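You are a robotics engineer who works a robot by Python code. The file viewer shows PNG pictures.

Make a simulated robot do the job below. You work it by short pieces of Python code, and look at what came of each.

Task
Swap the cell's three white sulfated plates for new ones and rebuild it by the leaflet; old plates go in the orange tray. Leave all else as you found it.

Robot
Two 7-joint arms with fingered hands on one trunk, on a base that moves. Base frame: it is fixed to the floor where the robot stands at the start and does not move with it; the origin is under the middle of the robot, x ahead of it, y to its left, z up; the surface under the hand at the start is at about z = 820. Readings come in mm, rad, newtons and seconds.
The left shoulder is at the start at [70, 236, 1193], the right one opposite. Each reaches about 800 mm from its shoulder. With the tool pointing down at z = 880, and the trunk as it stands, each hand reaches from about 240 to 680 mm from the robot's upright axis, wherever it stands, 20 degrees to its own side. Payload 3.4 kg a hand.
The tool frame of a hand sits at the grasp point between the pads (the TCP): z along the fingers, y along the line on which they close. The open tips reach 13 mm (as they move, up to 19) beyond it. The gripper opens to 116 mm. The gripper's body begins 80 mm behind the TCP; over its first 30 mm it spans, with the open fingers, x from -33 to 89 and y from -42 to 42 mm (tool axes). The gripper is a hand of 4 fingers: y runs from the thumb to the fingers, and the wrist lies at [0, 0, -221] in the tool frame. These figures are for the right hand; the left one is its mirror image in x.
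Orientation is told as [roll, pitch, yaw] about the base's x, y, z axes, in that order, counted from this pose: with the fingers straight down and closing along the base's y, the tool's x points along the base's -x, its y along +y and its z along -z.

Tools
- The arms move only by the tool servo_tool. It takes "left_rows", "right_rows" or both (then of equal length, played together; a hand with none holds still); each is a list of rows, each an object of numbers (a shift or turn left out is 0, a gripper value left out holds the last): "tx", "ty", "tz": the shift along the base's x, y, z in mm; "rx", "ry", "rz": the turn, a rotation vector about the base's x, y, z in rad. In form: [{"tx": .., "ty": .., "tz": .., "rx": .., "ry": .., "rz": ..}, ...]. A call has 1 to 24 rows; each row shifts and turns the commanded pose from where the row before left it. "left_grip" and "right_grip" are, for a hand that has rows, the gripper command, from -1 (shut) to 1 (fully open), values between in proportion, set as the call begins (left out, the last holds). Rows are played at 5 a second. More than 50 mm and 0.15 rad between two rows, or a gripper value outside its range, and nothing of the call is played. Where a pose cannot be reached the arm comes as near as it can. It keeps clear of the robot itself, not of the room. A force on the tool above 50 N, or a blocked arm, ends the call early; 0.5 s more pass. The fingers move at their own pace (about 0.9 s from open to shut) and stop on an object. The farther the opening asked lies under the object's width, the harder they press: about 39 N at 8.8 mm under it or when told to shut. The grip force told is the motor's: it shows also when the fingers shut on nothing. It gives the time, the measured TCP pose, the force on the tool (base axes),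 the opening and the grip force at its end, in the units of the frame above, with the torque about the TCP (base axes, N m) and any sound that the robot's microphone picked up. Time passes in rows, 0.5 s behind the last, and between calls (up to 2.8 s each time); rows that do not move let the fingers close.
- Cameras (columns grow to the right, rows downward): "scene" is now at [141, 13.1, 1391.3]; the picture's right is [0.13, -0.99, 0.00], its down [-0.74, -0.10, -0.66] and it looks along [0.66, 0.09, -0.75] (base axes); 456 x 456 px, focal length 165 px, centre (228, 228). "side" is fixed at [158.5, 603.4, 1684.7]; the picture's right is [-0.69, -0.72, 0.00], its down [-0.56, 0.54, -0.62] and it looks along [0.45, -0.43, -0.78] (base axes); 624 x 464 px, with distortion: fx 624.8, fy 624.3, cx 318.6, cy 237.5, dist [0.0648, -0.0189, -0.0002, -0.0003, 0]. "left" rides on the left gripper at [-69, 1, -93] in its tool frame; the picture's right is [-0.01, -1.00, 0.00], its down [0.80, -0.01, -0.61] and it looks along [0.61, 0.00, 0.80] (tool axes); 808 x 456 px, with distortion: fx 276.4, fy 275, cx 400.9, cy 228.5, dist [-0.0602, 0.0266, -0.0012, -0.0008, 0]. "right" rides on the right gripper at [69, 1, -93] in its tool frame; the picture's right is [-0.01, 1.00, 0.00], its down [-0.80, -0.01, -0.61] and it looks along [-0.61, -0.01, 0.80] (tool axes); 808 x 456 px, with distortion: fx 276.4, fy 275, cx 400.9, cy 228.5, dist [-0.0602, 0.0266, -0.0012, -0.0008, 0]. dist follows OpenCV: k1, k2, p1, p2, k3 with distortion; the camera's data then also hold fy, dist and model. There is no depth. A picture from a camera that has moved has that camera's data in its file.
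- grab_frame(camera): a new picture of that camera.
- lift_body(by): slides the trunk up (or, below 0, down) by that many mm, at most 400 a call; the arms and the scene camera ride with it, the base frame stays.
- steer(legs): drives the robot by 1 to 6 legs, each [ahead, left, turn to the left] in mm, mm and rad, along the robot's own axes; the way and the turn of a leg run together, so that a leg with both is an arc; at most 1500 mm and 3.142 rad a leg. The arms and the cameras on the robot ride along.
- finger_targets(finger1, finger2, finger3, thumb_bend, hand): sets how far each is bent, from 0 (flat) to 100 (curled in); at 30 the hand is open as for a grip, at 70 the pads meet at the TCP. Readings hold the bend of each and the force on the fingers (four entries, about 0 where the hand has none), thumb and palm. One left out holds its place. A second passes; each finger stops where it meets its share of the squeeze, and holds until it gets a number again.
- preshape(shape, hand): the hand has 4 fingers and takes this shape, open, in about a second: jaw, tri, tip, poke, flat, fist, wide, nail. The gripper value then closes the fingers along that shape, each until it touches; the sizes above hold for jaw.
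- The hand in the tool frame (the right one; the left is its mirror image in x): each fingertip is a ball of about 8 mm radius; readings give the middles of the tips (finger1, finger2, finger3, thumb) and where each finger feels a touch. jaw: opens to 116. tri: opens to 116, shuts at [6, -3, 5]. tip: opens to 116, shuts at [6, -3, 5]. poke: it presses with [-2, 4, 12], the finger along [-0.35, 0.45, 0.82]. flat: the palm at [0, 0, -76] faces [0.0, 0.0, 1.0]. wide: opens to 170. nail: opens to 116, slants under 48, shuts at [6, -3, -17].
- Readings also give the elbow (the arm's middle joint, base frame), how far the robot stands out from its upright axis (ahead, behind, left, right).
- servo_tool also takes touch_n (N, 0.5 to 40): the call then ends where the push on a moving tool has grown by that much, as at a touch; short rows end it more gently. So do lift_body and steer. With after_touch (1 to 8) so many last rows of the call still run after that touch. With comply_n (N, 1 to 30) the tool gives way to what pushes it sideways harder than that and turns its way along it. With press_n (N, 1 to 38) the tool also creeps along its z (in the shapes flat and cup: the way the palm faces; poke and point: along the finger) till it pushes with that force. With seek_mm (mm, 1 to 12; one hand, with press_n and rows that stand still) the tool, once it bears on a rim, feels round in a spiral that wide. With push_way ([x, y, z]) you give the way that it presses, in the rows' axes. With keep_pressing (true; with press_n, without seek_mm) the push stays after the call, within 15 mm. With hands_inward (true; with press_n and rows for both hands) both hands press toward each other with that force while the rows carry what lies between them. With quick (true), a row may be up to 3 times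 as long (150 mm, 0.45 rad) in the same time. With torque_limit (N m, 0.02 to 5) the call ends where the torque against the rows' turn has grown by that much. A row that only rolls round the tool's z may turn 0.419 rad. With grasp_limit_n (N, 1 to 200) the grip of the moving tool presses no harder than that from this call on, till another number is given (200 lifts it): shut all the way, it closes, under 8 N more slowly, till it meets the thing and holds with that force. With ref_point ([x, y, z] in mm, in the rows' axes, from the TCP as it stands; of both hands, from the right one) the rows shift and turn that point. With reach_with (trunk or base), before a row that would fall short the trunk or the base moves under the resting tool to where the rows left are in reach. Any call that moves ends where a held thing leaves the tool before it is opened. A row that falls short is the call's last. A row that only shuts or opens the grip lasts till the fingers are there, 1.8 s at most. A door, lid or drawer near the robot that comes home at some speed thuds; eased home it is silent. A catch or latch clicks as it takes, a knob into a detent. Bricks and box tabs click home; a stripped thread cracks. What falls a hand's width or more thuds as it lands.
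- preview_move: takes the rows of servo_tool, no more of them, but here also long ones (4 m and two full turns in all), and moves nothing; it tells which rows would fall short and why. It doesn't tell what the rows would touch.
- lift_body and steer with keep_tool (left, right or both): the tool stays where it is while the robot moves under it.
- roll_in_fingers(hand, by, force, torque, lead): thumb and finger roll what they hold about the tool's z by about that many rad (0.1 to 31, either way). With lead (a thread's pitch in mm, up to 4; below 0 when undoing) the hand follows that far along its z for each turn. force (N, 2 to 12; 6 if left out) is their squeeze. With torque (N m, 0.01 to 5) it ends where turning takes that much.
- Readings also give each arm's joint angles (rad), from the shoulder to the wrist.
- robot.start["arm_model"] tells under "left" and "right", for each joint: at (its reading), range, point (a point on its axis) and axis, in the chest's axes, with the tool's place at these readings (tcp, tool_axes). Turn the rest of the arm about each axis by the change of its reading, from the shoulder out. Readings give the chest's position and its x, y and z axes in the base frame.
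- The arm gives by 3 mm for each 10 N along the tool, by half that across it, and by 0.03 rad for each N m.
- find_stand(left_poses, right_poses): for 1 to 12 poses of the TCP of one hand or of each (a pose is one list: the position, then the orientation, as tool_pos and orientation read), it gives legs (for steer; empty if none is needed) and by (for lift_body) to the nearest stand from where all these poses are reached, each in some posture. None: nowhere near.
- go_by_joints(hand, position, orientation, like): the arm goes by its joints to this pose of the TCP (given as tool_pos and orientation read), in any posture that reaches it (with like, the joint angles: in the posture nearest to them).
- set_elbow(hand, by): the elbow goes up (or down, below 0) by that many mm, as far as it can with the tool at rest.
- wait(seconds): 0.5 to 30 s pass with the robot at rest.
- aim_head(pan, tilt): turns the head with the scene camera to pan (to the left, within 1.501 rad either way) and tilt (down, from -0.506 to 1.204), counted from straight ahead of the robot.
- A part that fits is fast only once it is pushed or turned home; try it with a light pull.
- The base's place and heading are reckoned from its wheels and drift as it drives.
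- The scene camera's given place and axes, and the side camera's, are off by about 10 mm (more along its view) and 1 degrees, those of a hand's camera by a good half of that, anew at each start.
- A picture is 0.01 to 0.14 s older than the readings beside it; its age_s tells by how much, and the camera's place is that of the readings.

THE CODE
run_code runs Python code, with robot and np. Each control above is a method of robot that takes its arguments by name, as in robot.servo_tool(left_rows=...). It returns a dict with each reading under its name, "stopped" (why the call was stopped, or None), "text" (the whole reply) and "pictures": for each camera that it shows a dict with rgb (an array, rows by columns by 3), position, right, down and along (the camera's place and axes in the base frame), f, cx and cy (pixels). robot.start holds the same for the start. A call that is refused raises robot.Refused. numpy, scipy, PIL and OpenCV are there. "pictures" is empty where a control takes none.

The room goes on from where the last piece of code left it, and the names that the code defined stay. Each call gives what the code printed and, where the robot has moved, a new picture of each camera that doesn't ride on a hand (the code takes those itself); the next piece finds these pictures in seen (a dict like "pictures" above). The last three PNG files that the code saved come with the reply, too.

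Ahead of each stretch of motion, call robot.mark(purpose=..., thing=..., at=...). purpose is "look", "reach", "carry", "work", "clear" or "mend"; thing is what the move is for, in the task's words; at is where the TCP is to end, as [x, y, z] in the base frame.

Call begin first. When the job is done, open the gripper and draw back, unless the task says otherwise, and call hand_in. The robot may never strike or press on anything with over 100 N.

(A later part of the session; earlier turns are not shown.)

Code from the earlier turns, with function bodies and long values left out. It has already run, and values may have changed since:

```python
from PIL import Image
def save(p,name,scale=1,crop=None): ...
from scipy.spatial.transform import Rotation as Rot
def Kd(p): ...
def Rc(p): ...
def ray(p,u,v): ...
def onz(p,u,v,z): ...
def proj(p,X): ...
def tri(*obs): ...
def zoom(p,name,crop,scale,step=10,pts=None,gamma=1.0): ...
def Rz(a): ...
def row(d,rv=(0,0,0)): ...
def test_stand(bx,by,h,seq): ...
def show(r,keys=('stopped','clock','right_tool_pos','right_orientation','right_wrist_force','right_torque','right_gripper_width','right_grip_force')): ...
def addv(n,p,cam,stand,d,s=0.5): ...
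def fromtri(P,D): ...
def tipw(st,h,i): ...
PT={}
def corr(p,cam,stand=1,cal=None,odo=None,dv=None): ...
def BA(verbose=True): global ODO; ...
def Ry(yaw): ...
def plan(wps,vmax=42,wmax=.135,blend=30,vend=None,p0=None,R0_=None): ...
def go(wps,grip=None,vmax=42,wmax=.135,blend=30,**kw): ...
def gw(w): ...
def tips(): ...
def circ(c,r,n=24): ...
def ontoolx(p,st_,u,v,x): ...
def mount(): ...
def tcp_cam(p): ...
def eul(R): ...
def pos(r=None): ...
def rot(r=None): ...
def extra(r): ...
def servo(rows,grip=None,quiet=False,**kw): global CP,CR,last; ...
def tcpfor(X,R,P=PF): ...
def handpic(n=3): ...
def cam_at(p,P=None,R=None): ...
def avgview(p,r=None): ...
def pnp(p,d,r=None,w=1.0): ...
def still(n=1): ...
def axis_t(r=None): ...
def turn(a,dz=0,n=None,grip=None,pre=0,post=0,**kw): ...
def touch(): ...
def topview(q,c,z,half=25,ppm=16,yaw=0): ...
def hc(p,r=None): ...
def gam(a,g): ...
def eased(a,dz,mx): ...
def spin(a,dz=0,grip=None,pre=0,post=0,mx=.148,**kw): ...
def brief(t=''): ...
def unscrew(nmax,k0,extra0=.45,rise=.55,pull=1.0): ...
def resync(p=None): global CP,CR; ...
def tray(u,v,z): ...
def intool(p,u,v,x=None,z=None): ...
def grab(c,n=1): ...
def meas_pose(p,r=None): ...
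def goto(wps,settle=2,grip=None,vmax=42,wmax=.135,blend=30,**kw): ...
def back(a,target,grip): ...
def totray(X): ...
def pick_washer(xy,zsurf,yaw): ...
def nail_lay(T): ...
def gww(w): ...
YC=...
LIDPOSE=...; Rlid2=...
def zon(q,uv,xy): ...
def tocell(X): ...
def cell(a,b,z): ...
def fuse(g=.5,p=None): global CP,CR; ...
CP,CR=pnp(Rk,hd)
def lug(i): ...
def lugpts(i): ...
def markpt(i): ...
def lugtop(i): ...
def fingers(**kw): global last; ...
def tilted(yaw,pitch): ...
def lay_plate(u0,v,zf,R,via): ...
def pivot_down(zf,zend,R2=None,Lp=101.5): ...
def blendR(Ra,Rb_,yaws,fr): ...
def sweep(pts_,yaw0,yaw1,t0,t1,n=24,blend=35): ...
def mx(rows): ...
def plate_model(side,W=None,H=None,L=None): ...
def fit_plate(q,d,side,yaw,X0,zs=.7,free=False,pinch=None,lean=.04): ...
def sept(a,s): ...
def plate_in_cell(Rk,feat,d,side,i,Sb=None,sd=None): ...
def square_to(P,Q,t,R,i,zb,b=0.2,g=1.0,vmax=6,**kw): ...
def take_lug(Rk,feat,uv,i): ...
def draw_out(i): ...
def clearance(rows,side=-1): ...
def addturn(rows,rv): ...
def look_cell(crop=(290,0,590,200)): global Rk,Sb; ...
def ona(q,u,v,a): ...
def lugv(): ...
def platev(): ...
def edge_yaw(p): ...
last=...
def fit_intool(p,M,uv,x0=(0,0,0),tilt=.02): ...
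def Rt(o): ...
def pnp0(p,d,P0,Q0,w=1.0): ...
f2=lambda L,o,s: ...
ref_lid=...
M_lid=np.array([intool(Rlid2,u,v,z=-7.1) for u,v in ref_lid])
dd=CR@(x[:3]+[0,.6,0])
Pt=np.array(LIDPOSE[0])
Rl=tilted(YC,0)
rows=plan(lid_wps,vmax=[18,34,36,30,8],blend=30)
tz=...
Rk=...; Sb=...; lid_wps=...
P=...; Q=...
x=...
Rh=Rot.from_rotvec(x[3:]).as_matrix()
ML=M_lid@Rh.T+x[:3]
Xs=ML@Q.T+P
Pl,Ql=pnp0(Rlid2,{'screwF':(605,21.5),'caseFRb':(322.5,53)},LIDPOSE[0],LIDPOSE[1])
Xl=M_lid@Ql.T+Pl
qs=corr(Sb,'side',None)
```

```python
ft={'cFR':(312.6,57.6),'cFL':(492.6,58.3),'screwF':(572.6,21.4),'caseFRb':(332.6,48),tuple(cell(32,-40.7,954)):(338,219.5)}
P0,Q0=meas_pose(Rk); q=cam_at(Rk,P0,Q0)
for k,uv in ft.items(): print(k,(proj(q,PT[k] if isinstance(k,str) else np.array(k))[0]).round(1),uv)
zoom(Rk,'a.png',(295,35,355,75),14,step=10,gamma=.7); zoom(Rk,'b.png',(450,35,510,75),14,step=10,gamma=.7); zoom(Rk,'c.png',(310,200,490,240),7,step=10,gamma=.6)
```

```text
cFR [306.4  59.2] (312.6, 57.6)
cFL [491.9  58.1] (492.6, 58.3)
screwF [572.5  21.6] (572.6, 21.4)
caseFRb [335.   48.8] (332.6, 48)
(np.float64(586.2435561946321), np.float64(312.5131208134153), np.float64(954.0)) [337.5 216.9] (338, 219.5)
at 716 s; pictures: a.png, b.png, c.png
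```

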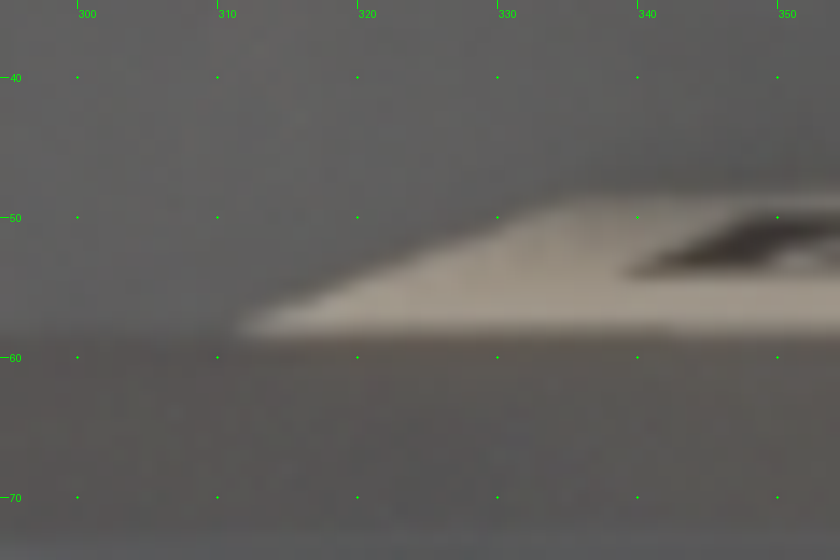

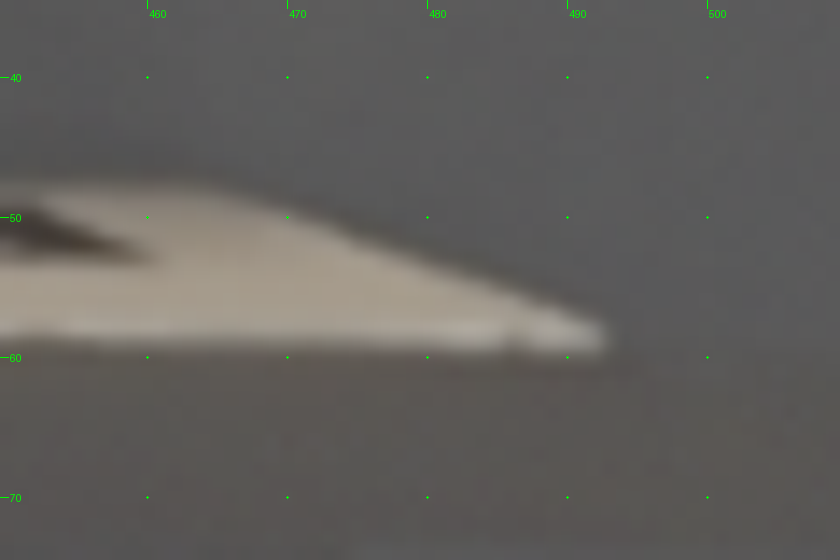

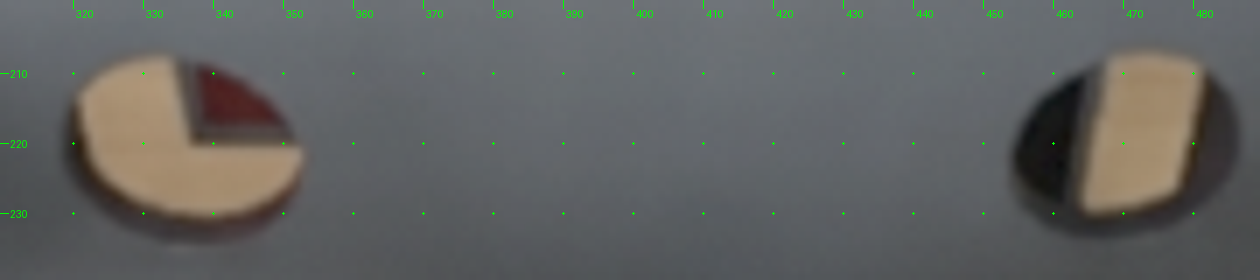

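```python
P,Q=pnp(Rk,{'cFL':(493,57.7),'screwF':(572.6,21.4),'caseFRb':(334,48.6),tuple(cell(32,-40.7,954)):(339,217.2)})
Xs=ML@Q.T+P; print('lid corners',[tocell(p_).round(1).tolist() for p_ in Xs[8:]],'centre',tocell(Xs[8:].mean(0)).round(1))
A=Xs-Xs.mean(0); T=(M_lid-M_lid.mean(0))@tilted(YC,0).T
dRr,_=Rot.align_vectors(T,A); print(dRr.as_rotvec().round(4)); dR=dRr.as_matrix()
cl=Xs[8:].mean(0); tt=cell(0.3,0,cl[2]-9); Pn=tt+dR@(P-cl); print(Pn-P)
robot.mark(purpose='work',thing='lid',at=(Pn-[0,0,33]).tolist())
go([(pos()+Pn-P,dR@CR)],vmax=3,wmax=.012,touch_n=4,quiet=True); brief('level')
if not last['stopped']:
    servo([row([0,0,-2])]*10,touch_n=3,quiet=True); brief('down')
Rk=handpic(); Sb=grab('side',3)
zoom(Rk,'a.png',(150,0,650,330),2.6,step=10,gamma=.6); zoom(Sb,'b.png',(170,220,350,420),5,step=10,gamma=.7)
```

```text
pnp shift [ 0.0406 -0.587  -0.287   0.002  -0.0005 -0.0008] res 1.1
lid corners [[-56.5, -54.0, 1003.5], [-55.6, 56.7, 1002.8], [58.6, -55.5, 1000.1], [59.7, 56.1, 999.5]] centre [   1.6    0.8 1001.5]
[ 0.0031 -0.0294  0.0038]
[-1.21455466 -0.68681129 -9.05865881]
level None t 717.1 p [556.7, 355.1, 990.1] yaw -0.084 F [0.2, -0.3, -1.6] T 0.015 ff [29.6, 28.9, 27.2, 0.1] w 106.2 cz 990.6
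down None t 719.5 p [556.5, 354.4, 968.9] yaw -0.084 F [-0.6, -0.3, -0.5] T 0.017 ff [29.7, 28.9, 27.3, 0.0] w 106.2 cz 970.6
at 719 s; pictures: scene, side, a.png, b.png
```

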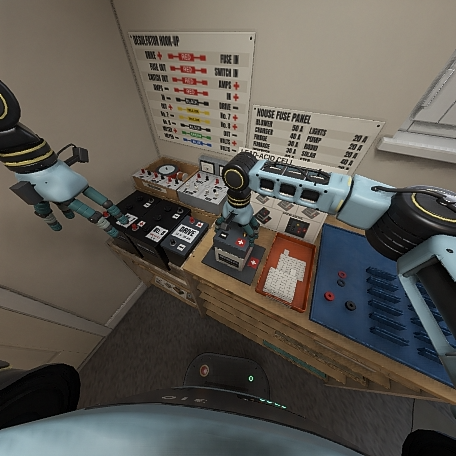

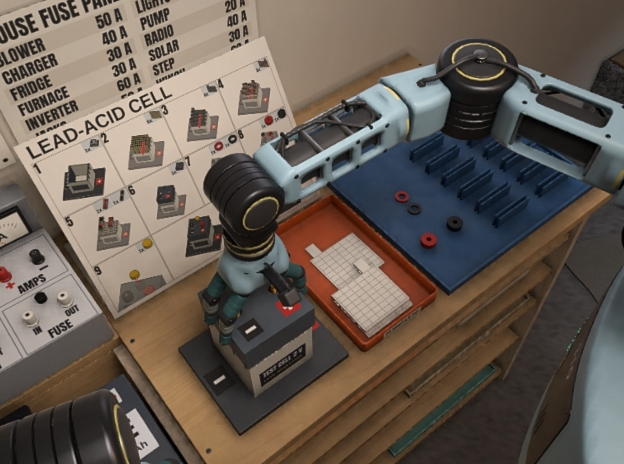

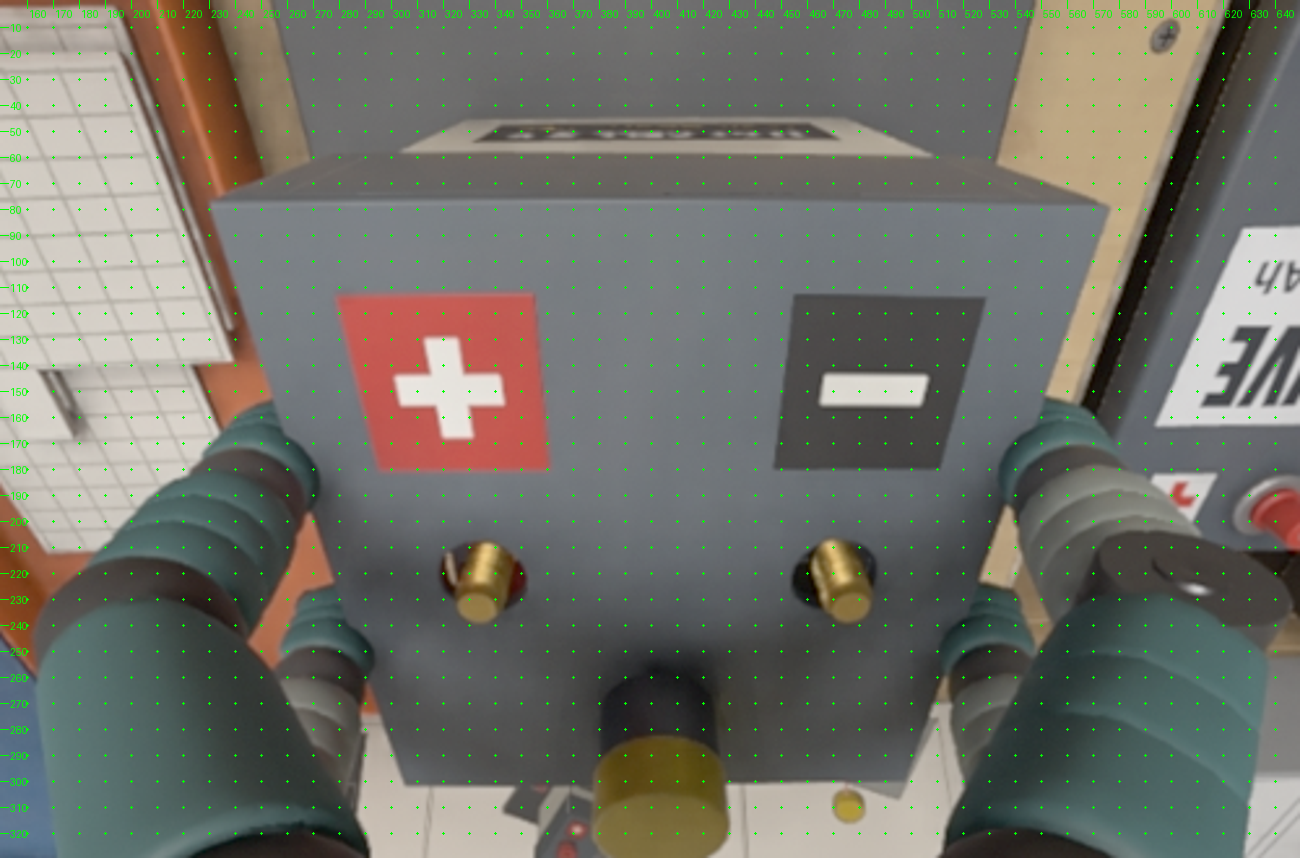

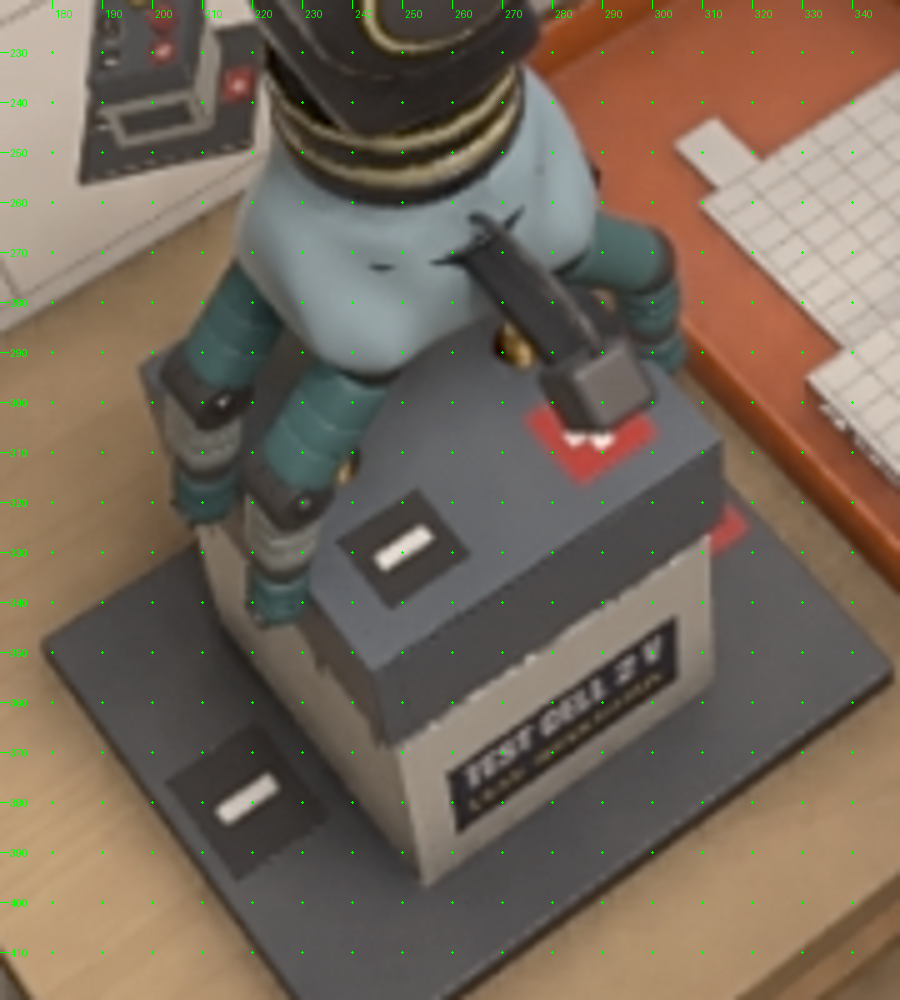

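```python
P,Q=pnp(Rk,{'screwF':(597.3,13.7),'caseFRb':(330.5,45.7)}); q=cam_at(Rk,P,Q)
Xs=ML@Q.T+P; print('lid corners',[tocell(p_).round(1).tolist() for p_ in Xs[8:]],'centre',tocell(Xs[8:].mean(0)).round(1))
po=[tocell(onz(q,*uv,982.4)) for uv in [(333.7,233.3),(476.8,232.6)]]; print('posts',np.round(po,1))
e=np.mean(po,0)[:2]+[-.2,.2]-tocell(Xs[8:].mean(0))[:2]; print(e)
c=Rz(YC)@np.array([e[0],e[1],0])*.8
if np.linalg.norm(e)<2.5:
    servo([row(c/2+[0,0,-1])]*2+[row([0,0,-1.2])]*12,touch_n=5,quiet=True); brief('down'); print([l for l in last['text'].split('\n')[-3:]])
Rk=handpic(); Sb=grab('side',3)
zoom(Rk,'a.png',(150,0,650,330),2.6,step=10,gamma=.6); zoom(Sb,'b.png',(170,220,350,420),5,step=10,gamma=.7)
```

```text
pnp shift [ 0.5744 -1.2537  1.6075 -0.0001  0.0001  0.0002] res 0.7
lid corners [[-56.6, -55.9, 975.3], [-55.7, 54.8, 974.6], [58.5, -57.5, 975.0], [59.6, 54.1, 974.3]] centre [  1.4  -1.1 974.8]
posts [[  1.8 -30.5 982.4]
 [  1.9  29.8 982.4]]
[0.20485671 0.9903033 ]
["stopped in row 14 (right hand): the force on the tool changed by as much as was asked; the commanded pose now lies on the row's line, as far along as the tool got"]
down stopped in row 14 (right hand): the force on the tool changed by as much as was asked; the commanded pose now lies on the row's line, as far along as the tool got t 722.9 p [554.9, 355.5, 958.3] yaw -0.079 F [-1.3, -0.7, 0.2] T 0.065 ff [30.4, 29.5, 26.5, 0.0] w 106.0 cz 958.3
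['chest axes: [[0.9679, 0.2513, -0.0022], [-0.2513, 0.9679, -0.0013], [0.0018, 0.0018, 1.0]]', 'head pan, tilt: [0.131, 0.846]', "stopped in row 14 (right hand): the force on the tool changed by as much as was asked; the commanded pose now lies on the row's line, as far along as the tool got"]
at 723 s; pictures: scene, side, a.png, b.png
```

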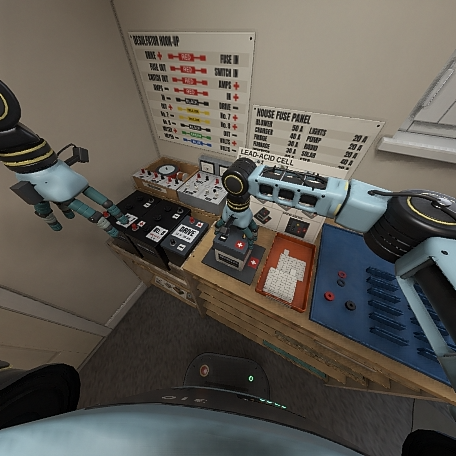

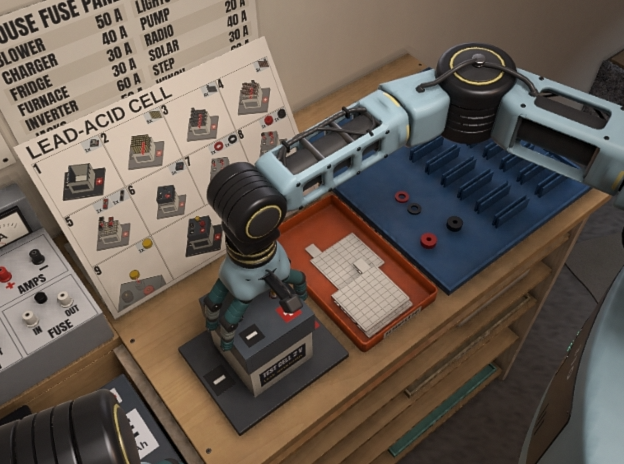

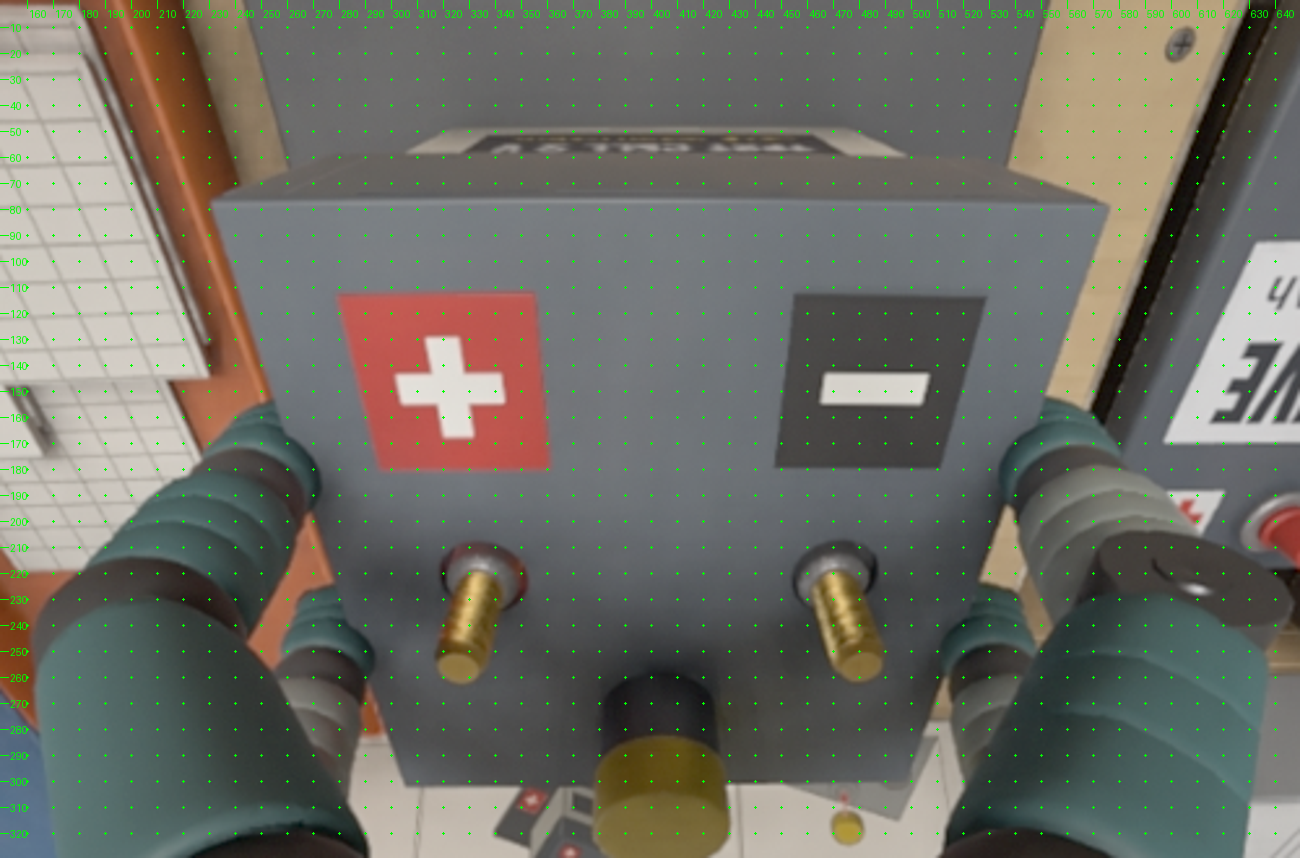

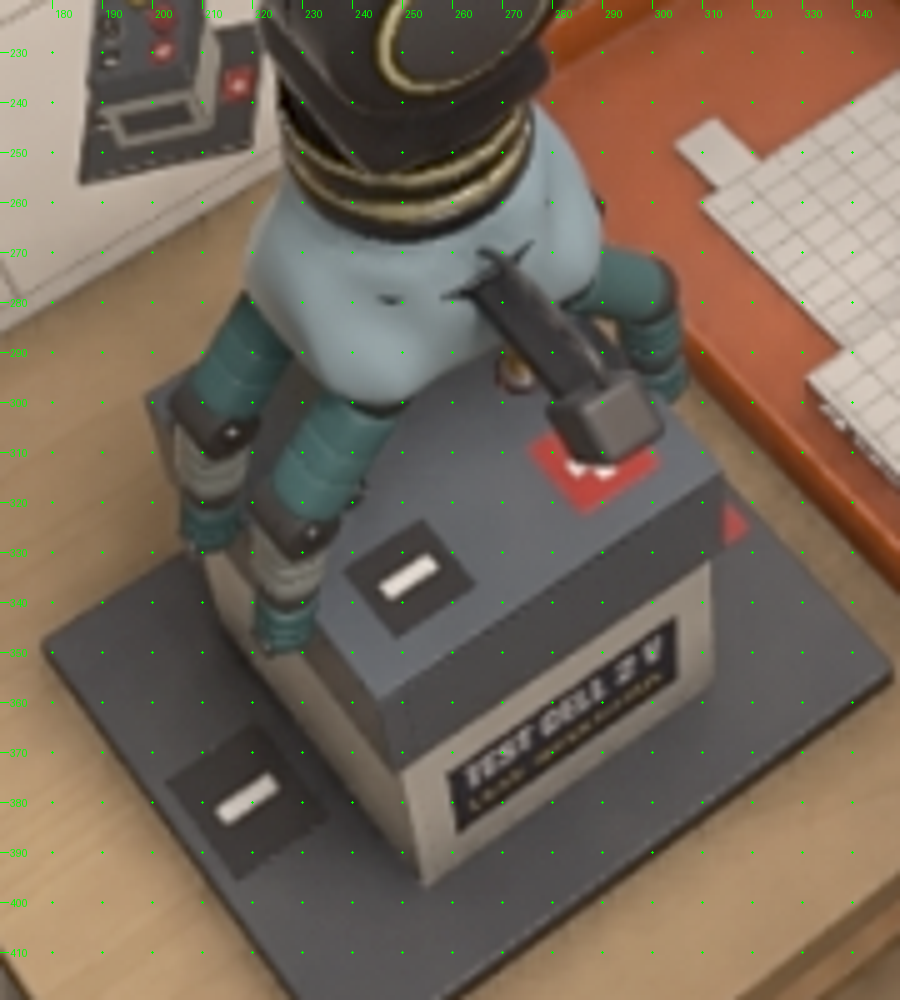

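```python
servo([row([0,0,-1])]*9+still(1),touch_n=26,quiet=True); brief('press'); print([l for l in last['text'].split('\n') if not l.startswith('left') and not l.startswith('right')])
Rk=handpic(); Sb=grab('side',3)
zoom(Rk,'a.png',(150,0,650,330),2.6,step=10,gamma=.6); zoom(Sb,'b.png',(170,220,350,420),5,step=10,gamma=.7)
```

```text
press None t 725.0 p [554.8, 355.3, 956.2] yaw -0.081 F [-0.3, -0.9, 18.3] T 0.118 ff [31.2, 30.3, 27.5, 0.0] w 105.5 cz 949.3
['clock: 725.0', 'trunk travel left (down, up): [-697.0, 243.0]', 'robot x, y, heading: [85.7, 208.6, 0.255]', 'stands out: [539.0, 263.0, 562.0, 313.0]', 'chest position: [87.7, 212.4, 1190.7]', 'chest axes: [[0.9679, 0.2514, -0.0002], [-0.2514, 0.9679, -0.001], [0.0, 0.001, 1.0]]', 'head pan, tilt: [0.131, 0.846]']
at 725 s; pictures: scene, side, a.png, b.png
```

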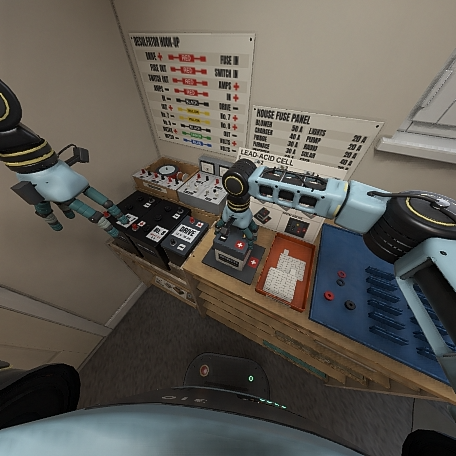

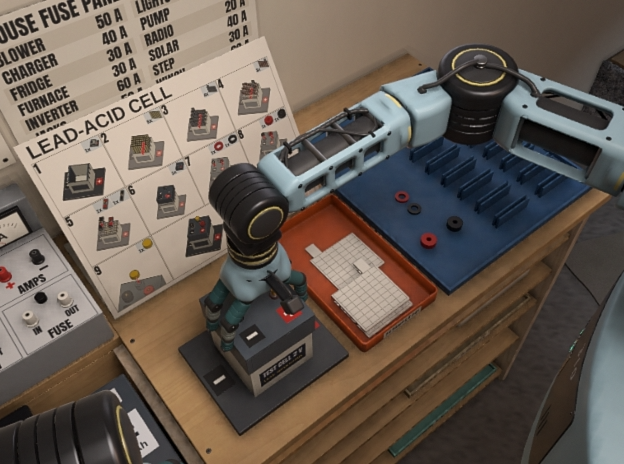

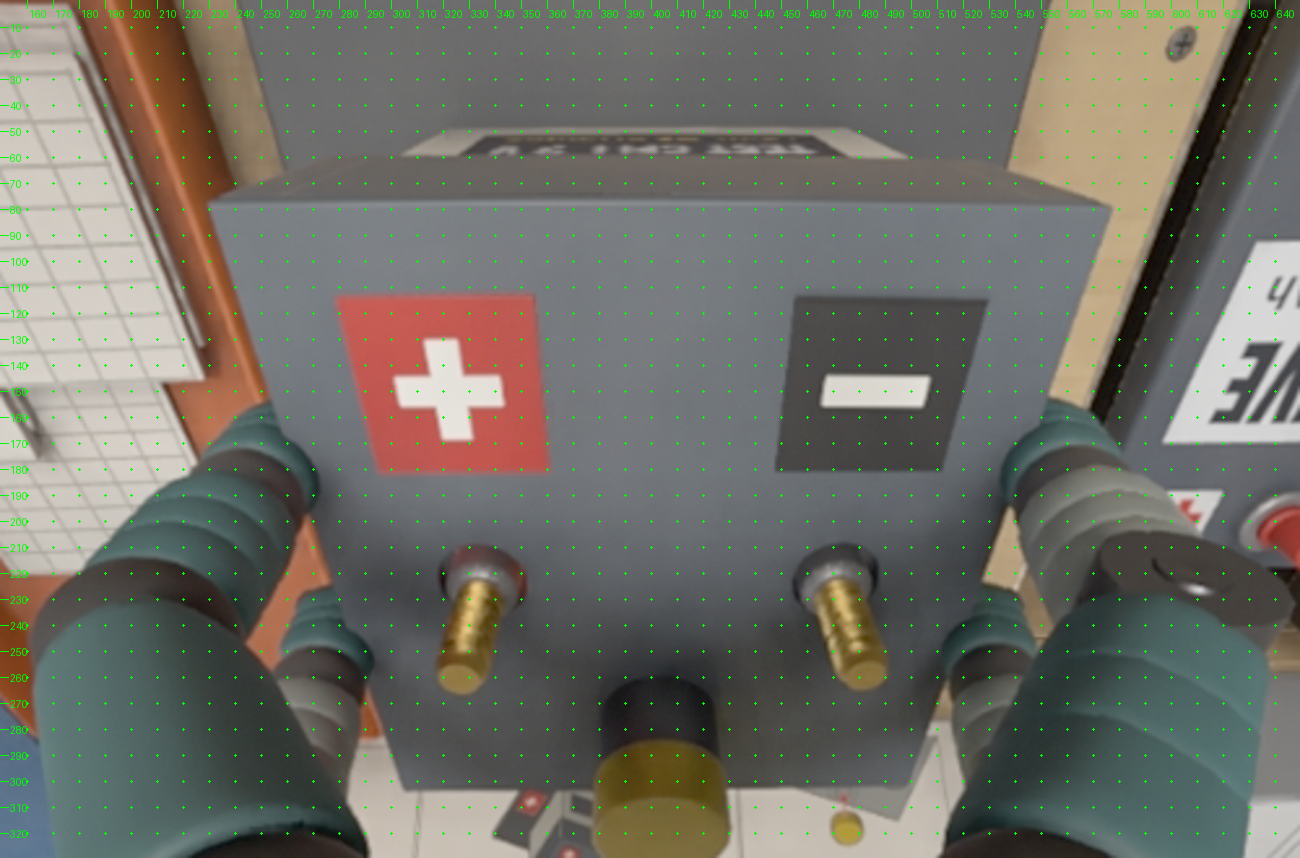

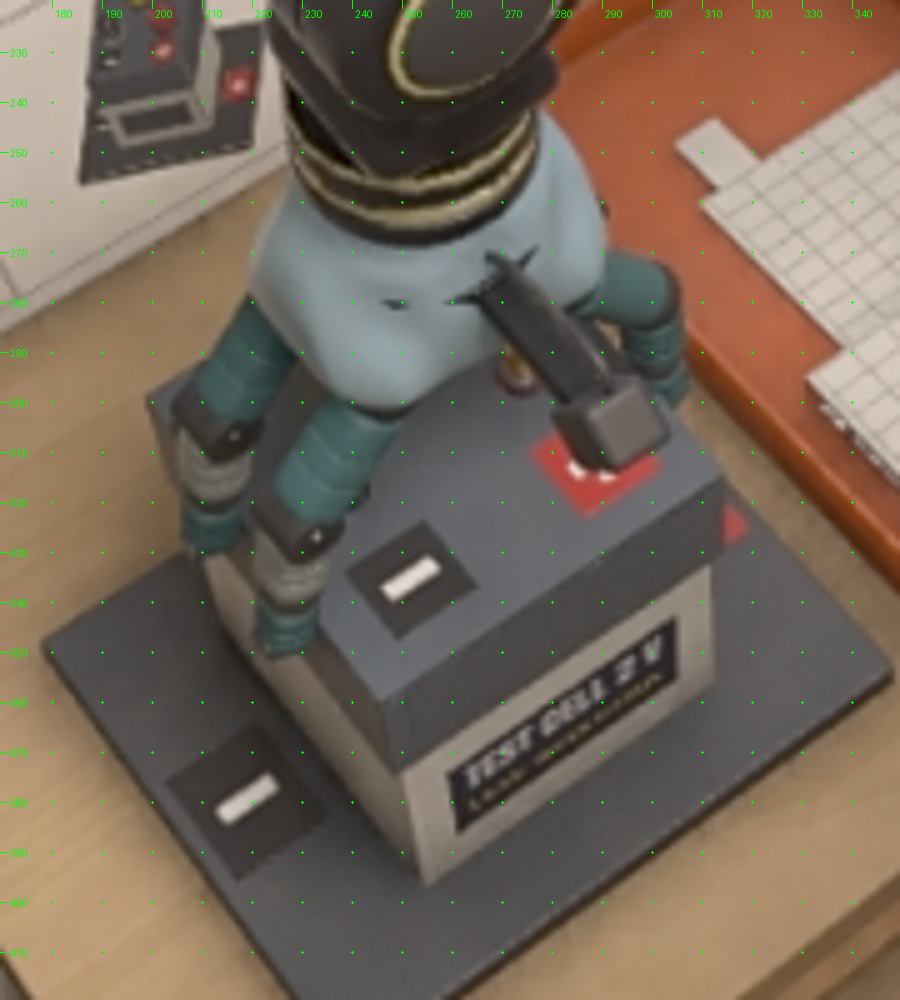

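```python
S0=robot.start['pictures']['side']
def pair(a,b,crop,sc,name,gamma=.6):
    zoom(a,'t1.png',crop,sc,step=10,gamma=gamma); zoom(b,'t2.png',crop,sc,step=10,gamma=gamma)
    i1,i2=Image.open('t1.png'),Image.open('t2.png'); im=Image.new('RGB',(i1.width*2,i1.height)); im.paste(i1,(0,0)); im.paste(i2,(i1.width,0)); im.save(name)
pair(S0,Sb,(230,340,280,390),13,'a.png'); pair(S0,Sb,(285,295,335,345),13,'b.png'); pair(S0,Sb,(185,280,235,330),13,'c.png')
```

```text
at 725 s; pictures: t1.png, t2.png, c.png
```

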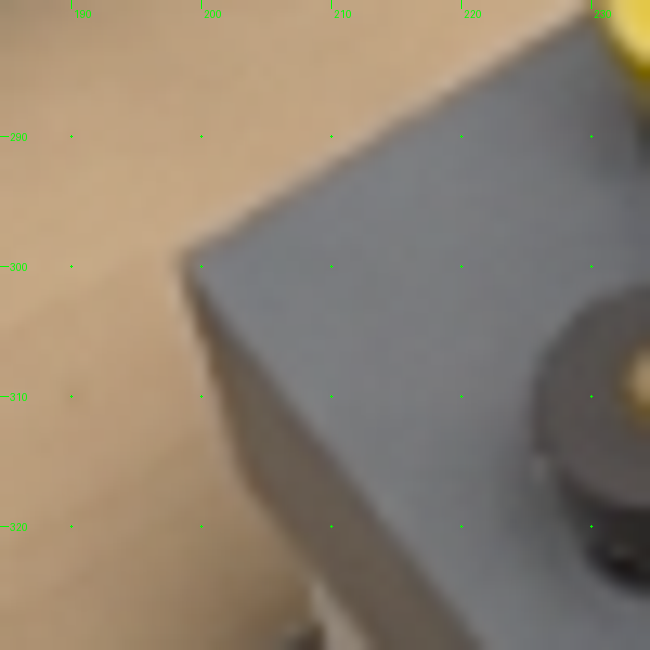

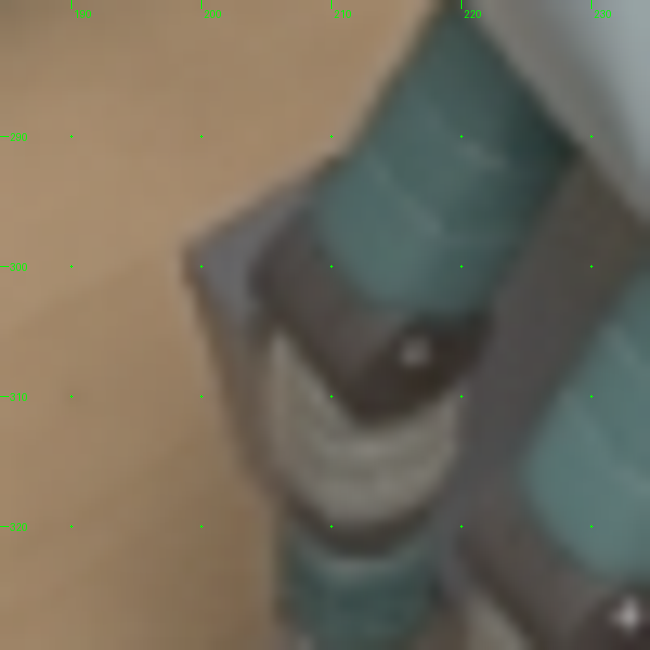

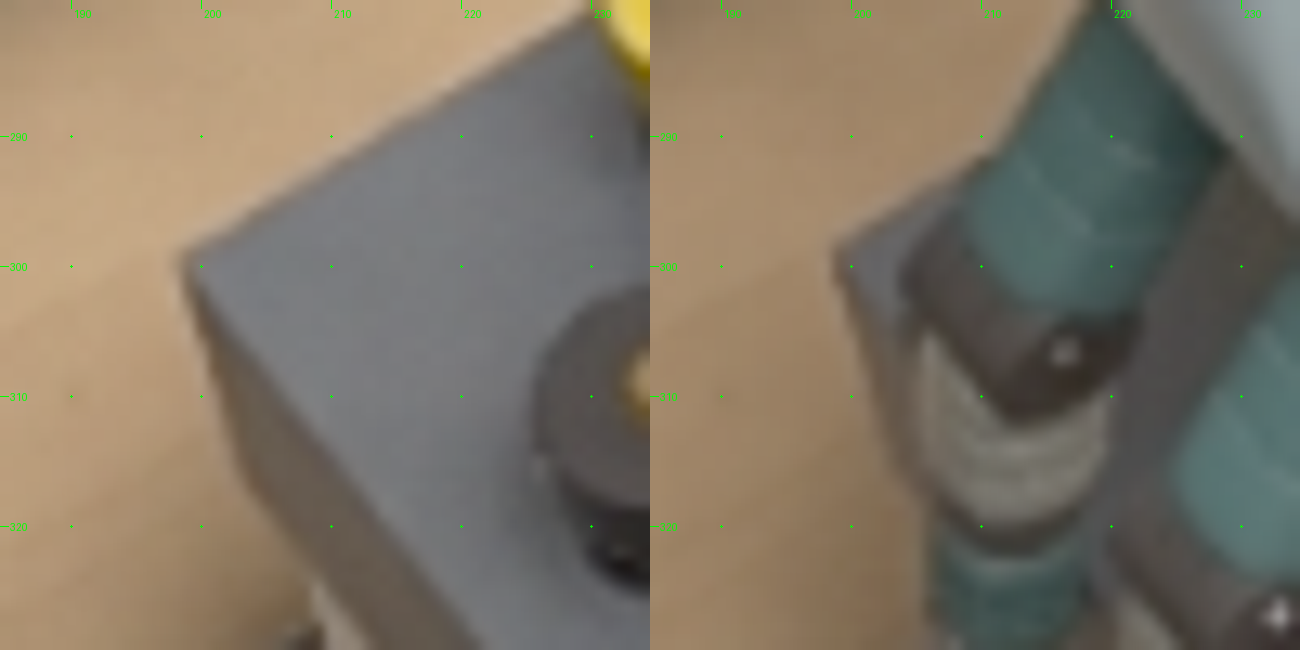

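View /tmp/a.png

```text
The path /tmp/a.png does not exist. Please provide a valid path.
```

```python
def pair(a,b,crop,sc,name,gamma=.6):
    ims=[]
    for p in (a,b):
        zoom(p,name,crop,sc,step=10,gamma=gamma); ims.append(Image.open(name).copy())
    i1,i2=ims; im=Image.new('RGB',(i1.width*2,i1.height)); im.paste(i1,(0,0)); im.paste(i2,(i1.width,0)); im.save(name)
pair(S0,Sb,(230,340,280,390),13,'a.png'); pair(S0,Sb,(285,295,335,345),13,'b.png')
qs=corr(Sb,'side',None); print(proj(qs,np.array([cell(-57,55,960),cell(-57,55,962),cell(-55,55,960),cell(-57,53,960)])))
```

```text
[[245.94031281 358.8892151 ]
 [245.79146558 358.15400395]
 [245.06545596 357.78039137]
 [247.24079203 358.00590483]]
at 725 s; pictures: a.png, b.png
```

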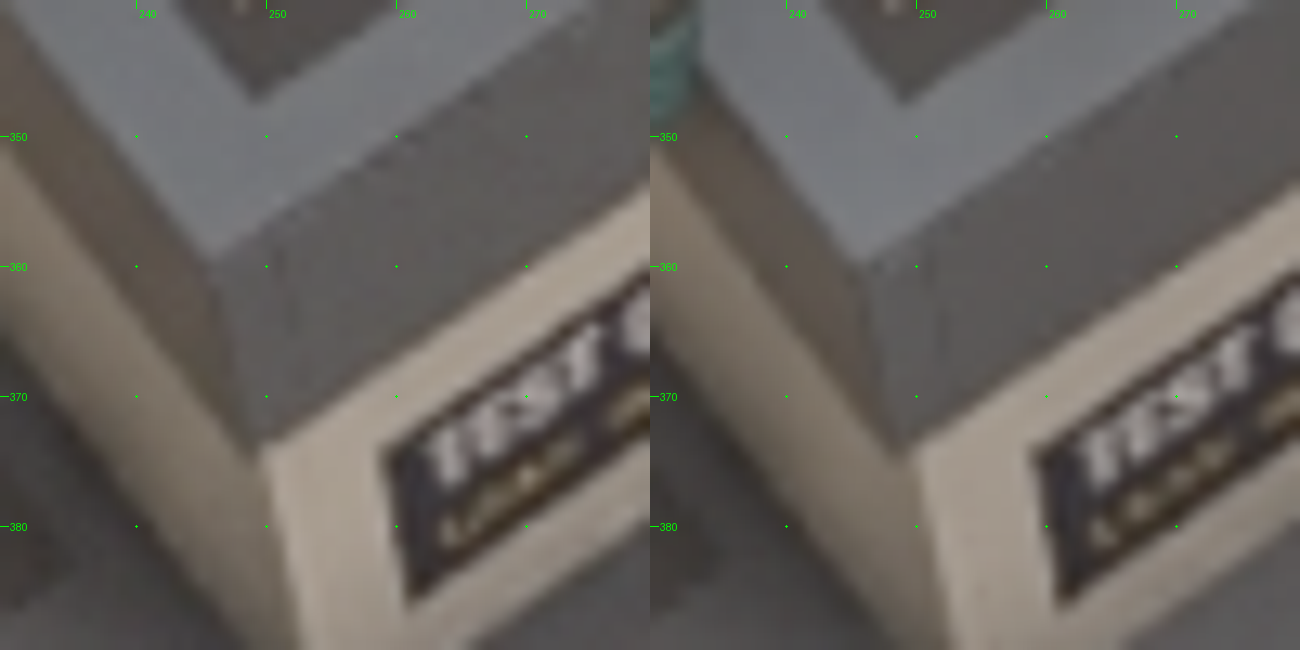

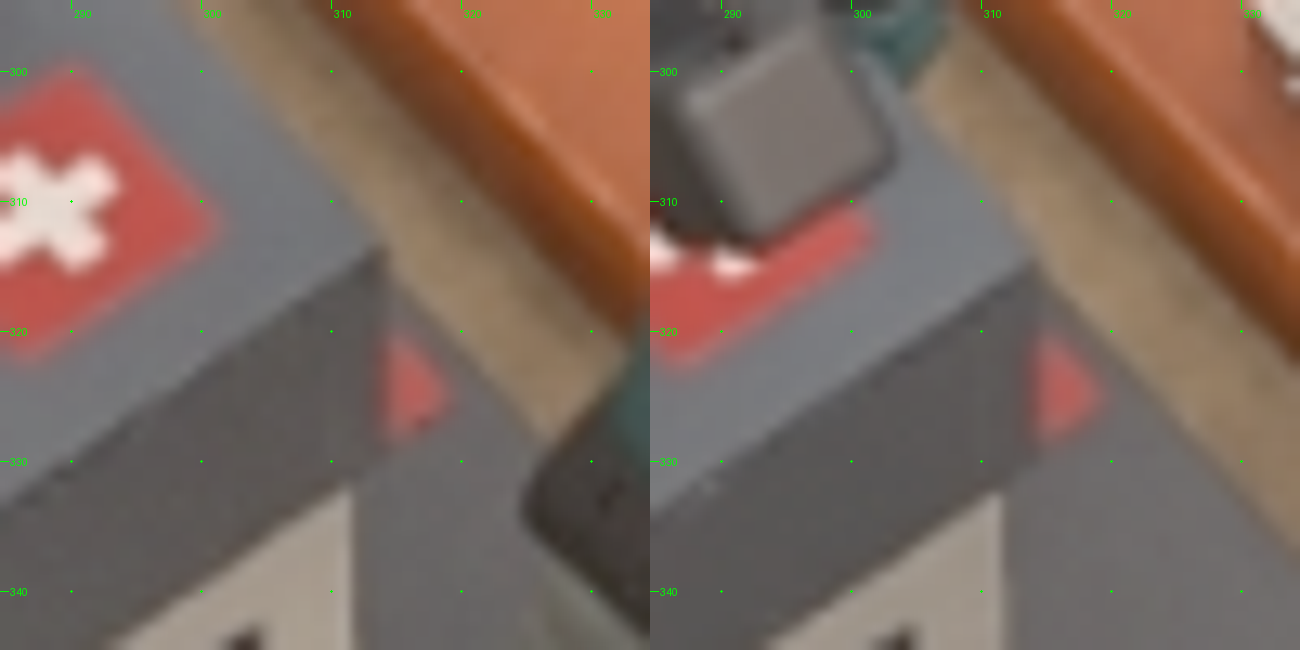

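```python
print(last['right_torque'],last['right_orientation'],eul(CR))
servo([row([0,0,-.6],[0,.005,0])]*5+still(2),touch_n=16,quiet=True); brief('press'); print(last['right_torque'],last['right_orientation'])
Rk=handpic(); Sb=grab('side',3)
pair(S0,Sb,(185,280,235,330),13,'c.png'); pair(S0,Sb,(285,295,335,345),13,'b.png')
```

```text
[0.19, -0.12, 0.1] [0.016, -0.034, -0.081] [ 0.009 -0.028 -0.079]
['heard: snap']
press None t 726.6 p [555.8, 355.3, 954.5] yaw -0.081 F [-2.0, -3.4, 22.3] T 0.067 ff [31.4, 30.4, 31.1, 0.1] w 104.7 cz 946.3
[0.13, -0.19, 0.0] [0.015, -0.012, -0.081]
at 727 s; pictures: scene, side, c.png, b.png
```

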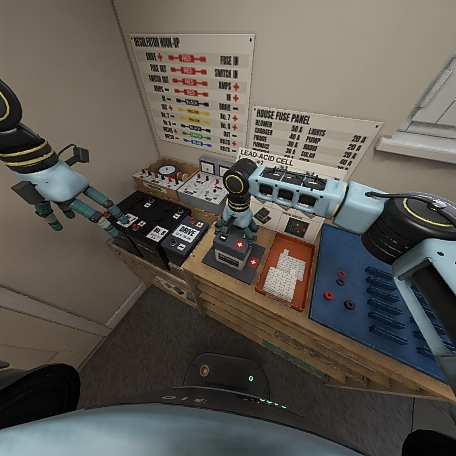

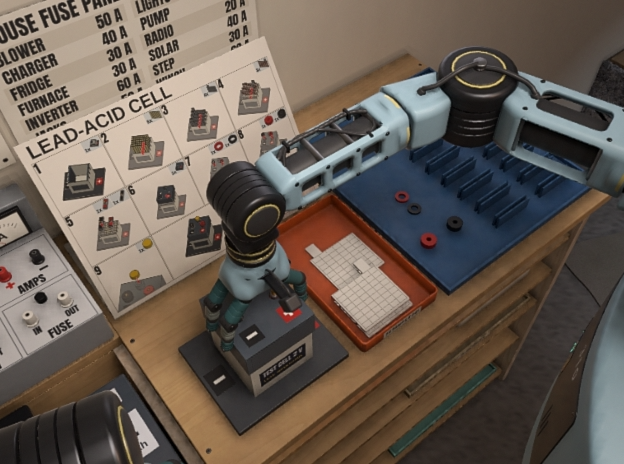

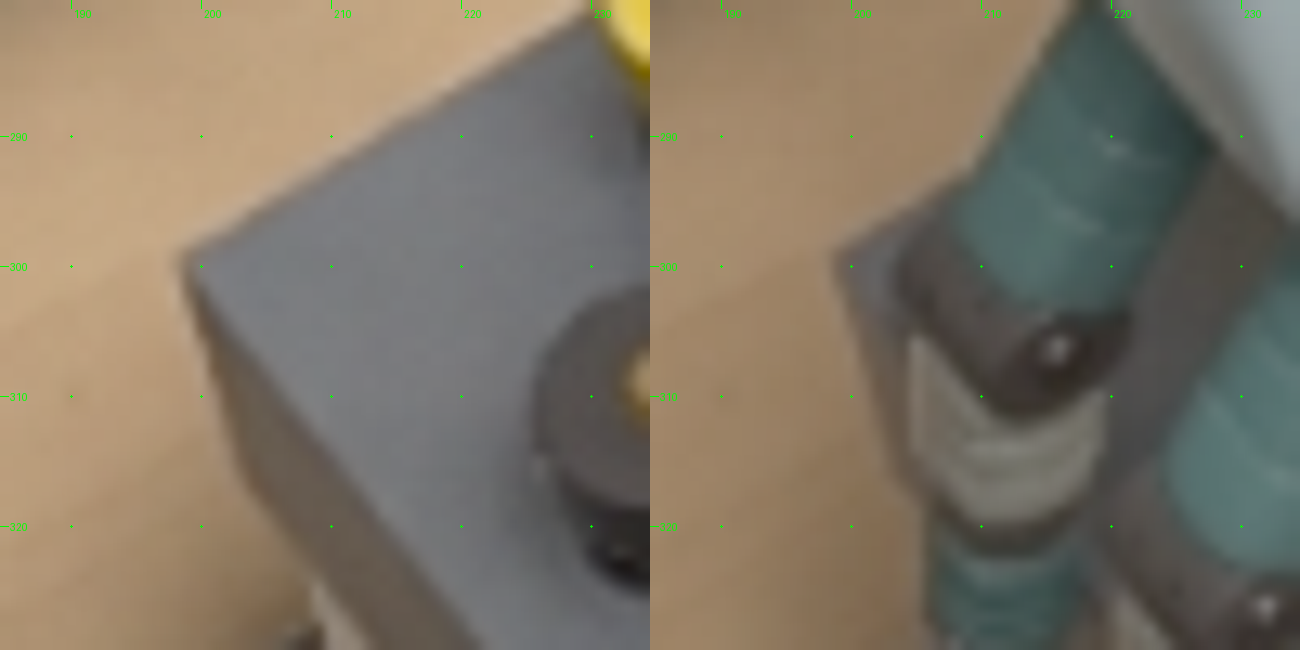

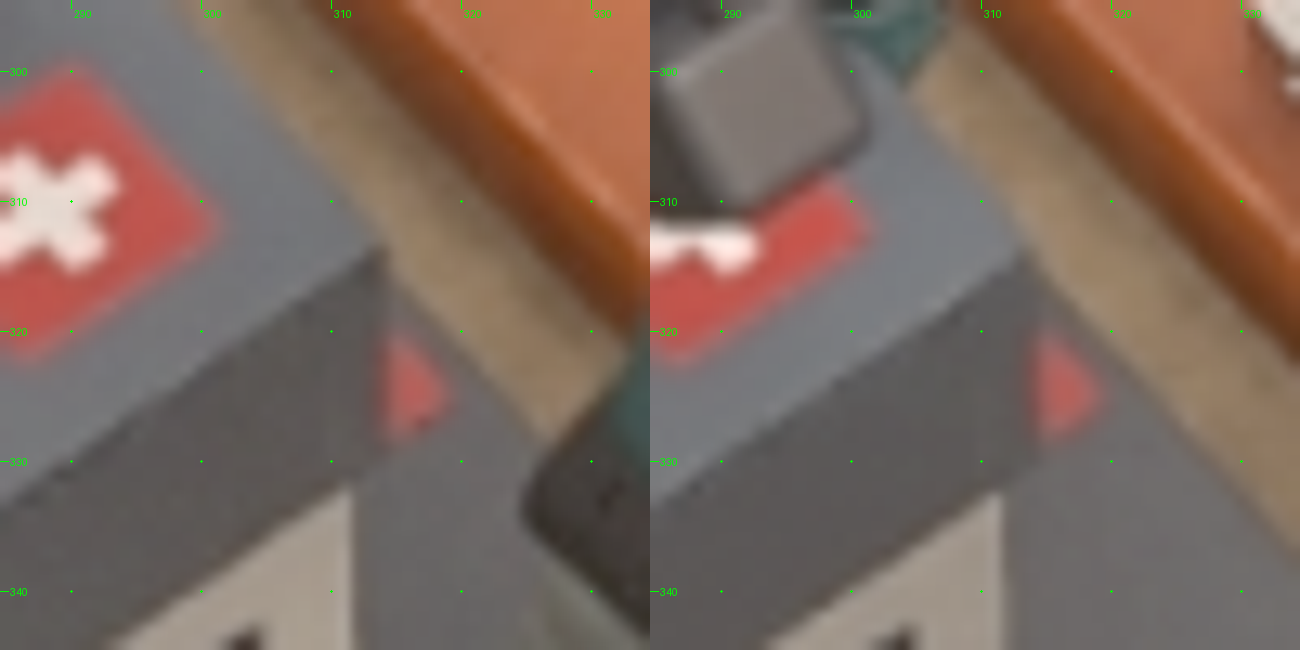

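```python
robot.mark(purpose='work',thing='lid',at=[555.8,355.3,956.5])
servo([row([0,0,1.75])]*4+still(1),quiet=True); brief('unload')
F0=last['right_wrist_force'][2]; up=np.clip((F0+4.5)*.36,.5,4)
servo([row([0,0,up/3])]*3+still(2),quiet=True); brief('pull')
Sb=grab('side',3); pair(S0,Sb,(285,295,335,345),13,'b.png')
```

```text
unload None t 727.7 p [556.3, 355.4, 956.4] yaw -0.081 F [0.0, -3.8, 7.1] T 0.102 ff [30.6, 29.9, 30.6, 0.1] w 104.7 cz 953.3
pull None t 728.8 p [556.3, 355.4, 956.7] yaw -0.078 F [-0.9, -2.0, 1.2] T 0.059 ff [30.8, 30.0, 30.0, 0.0] w 104.7 cz 957.3
at 729 s; pictures: scene, side, b.png
```

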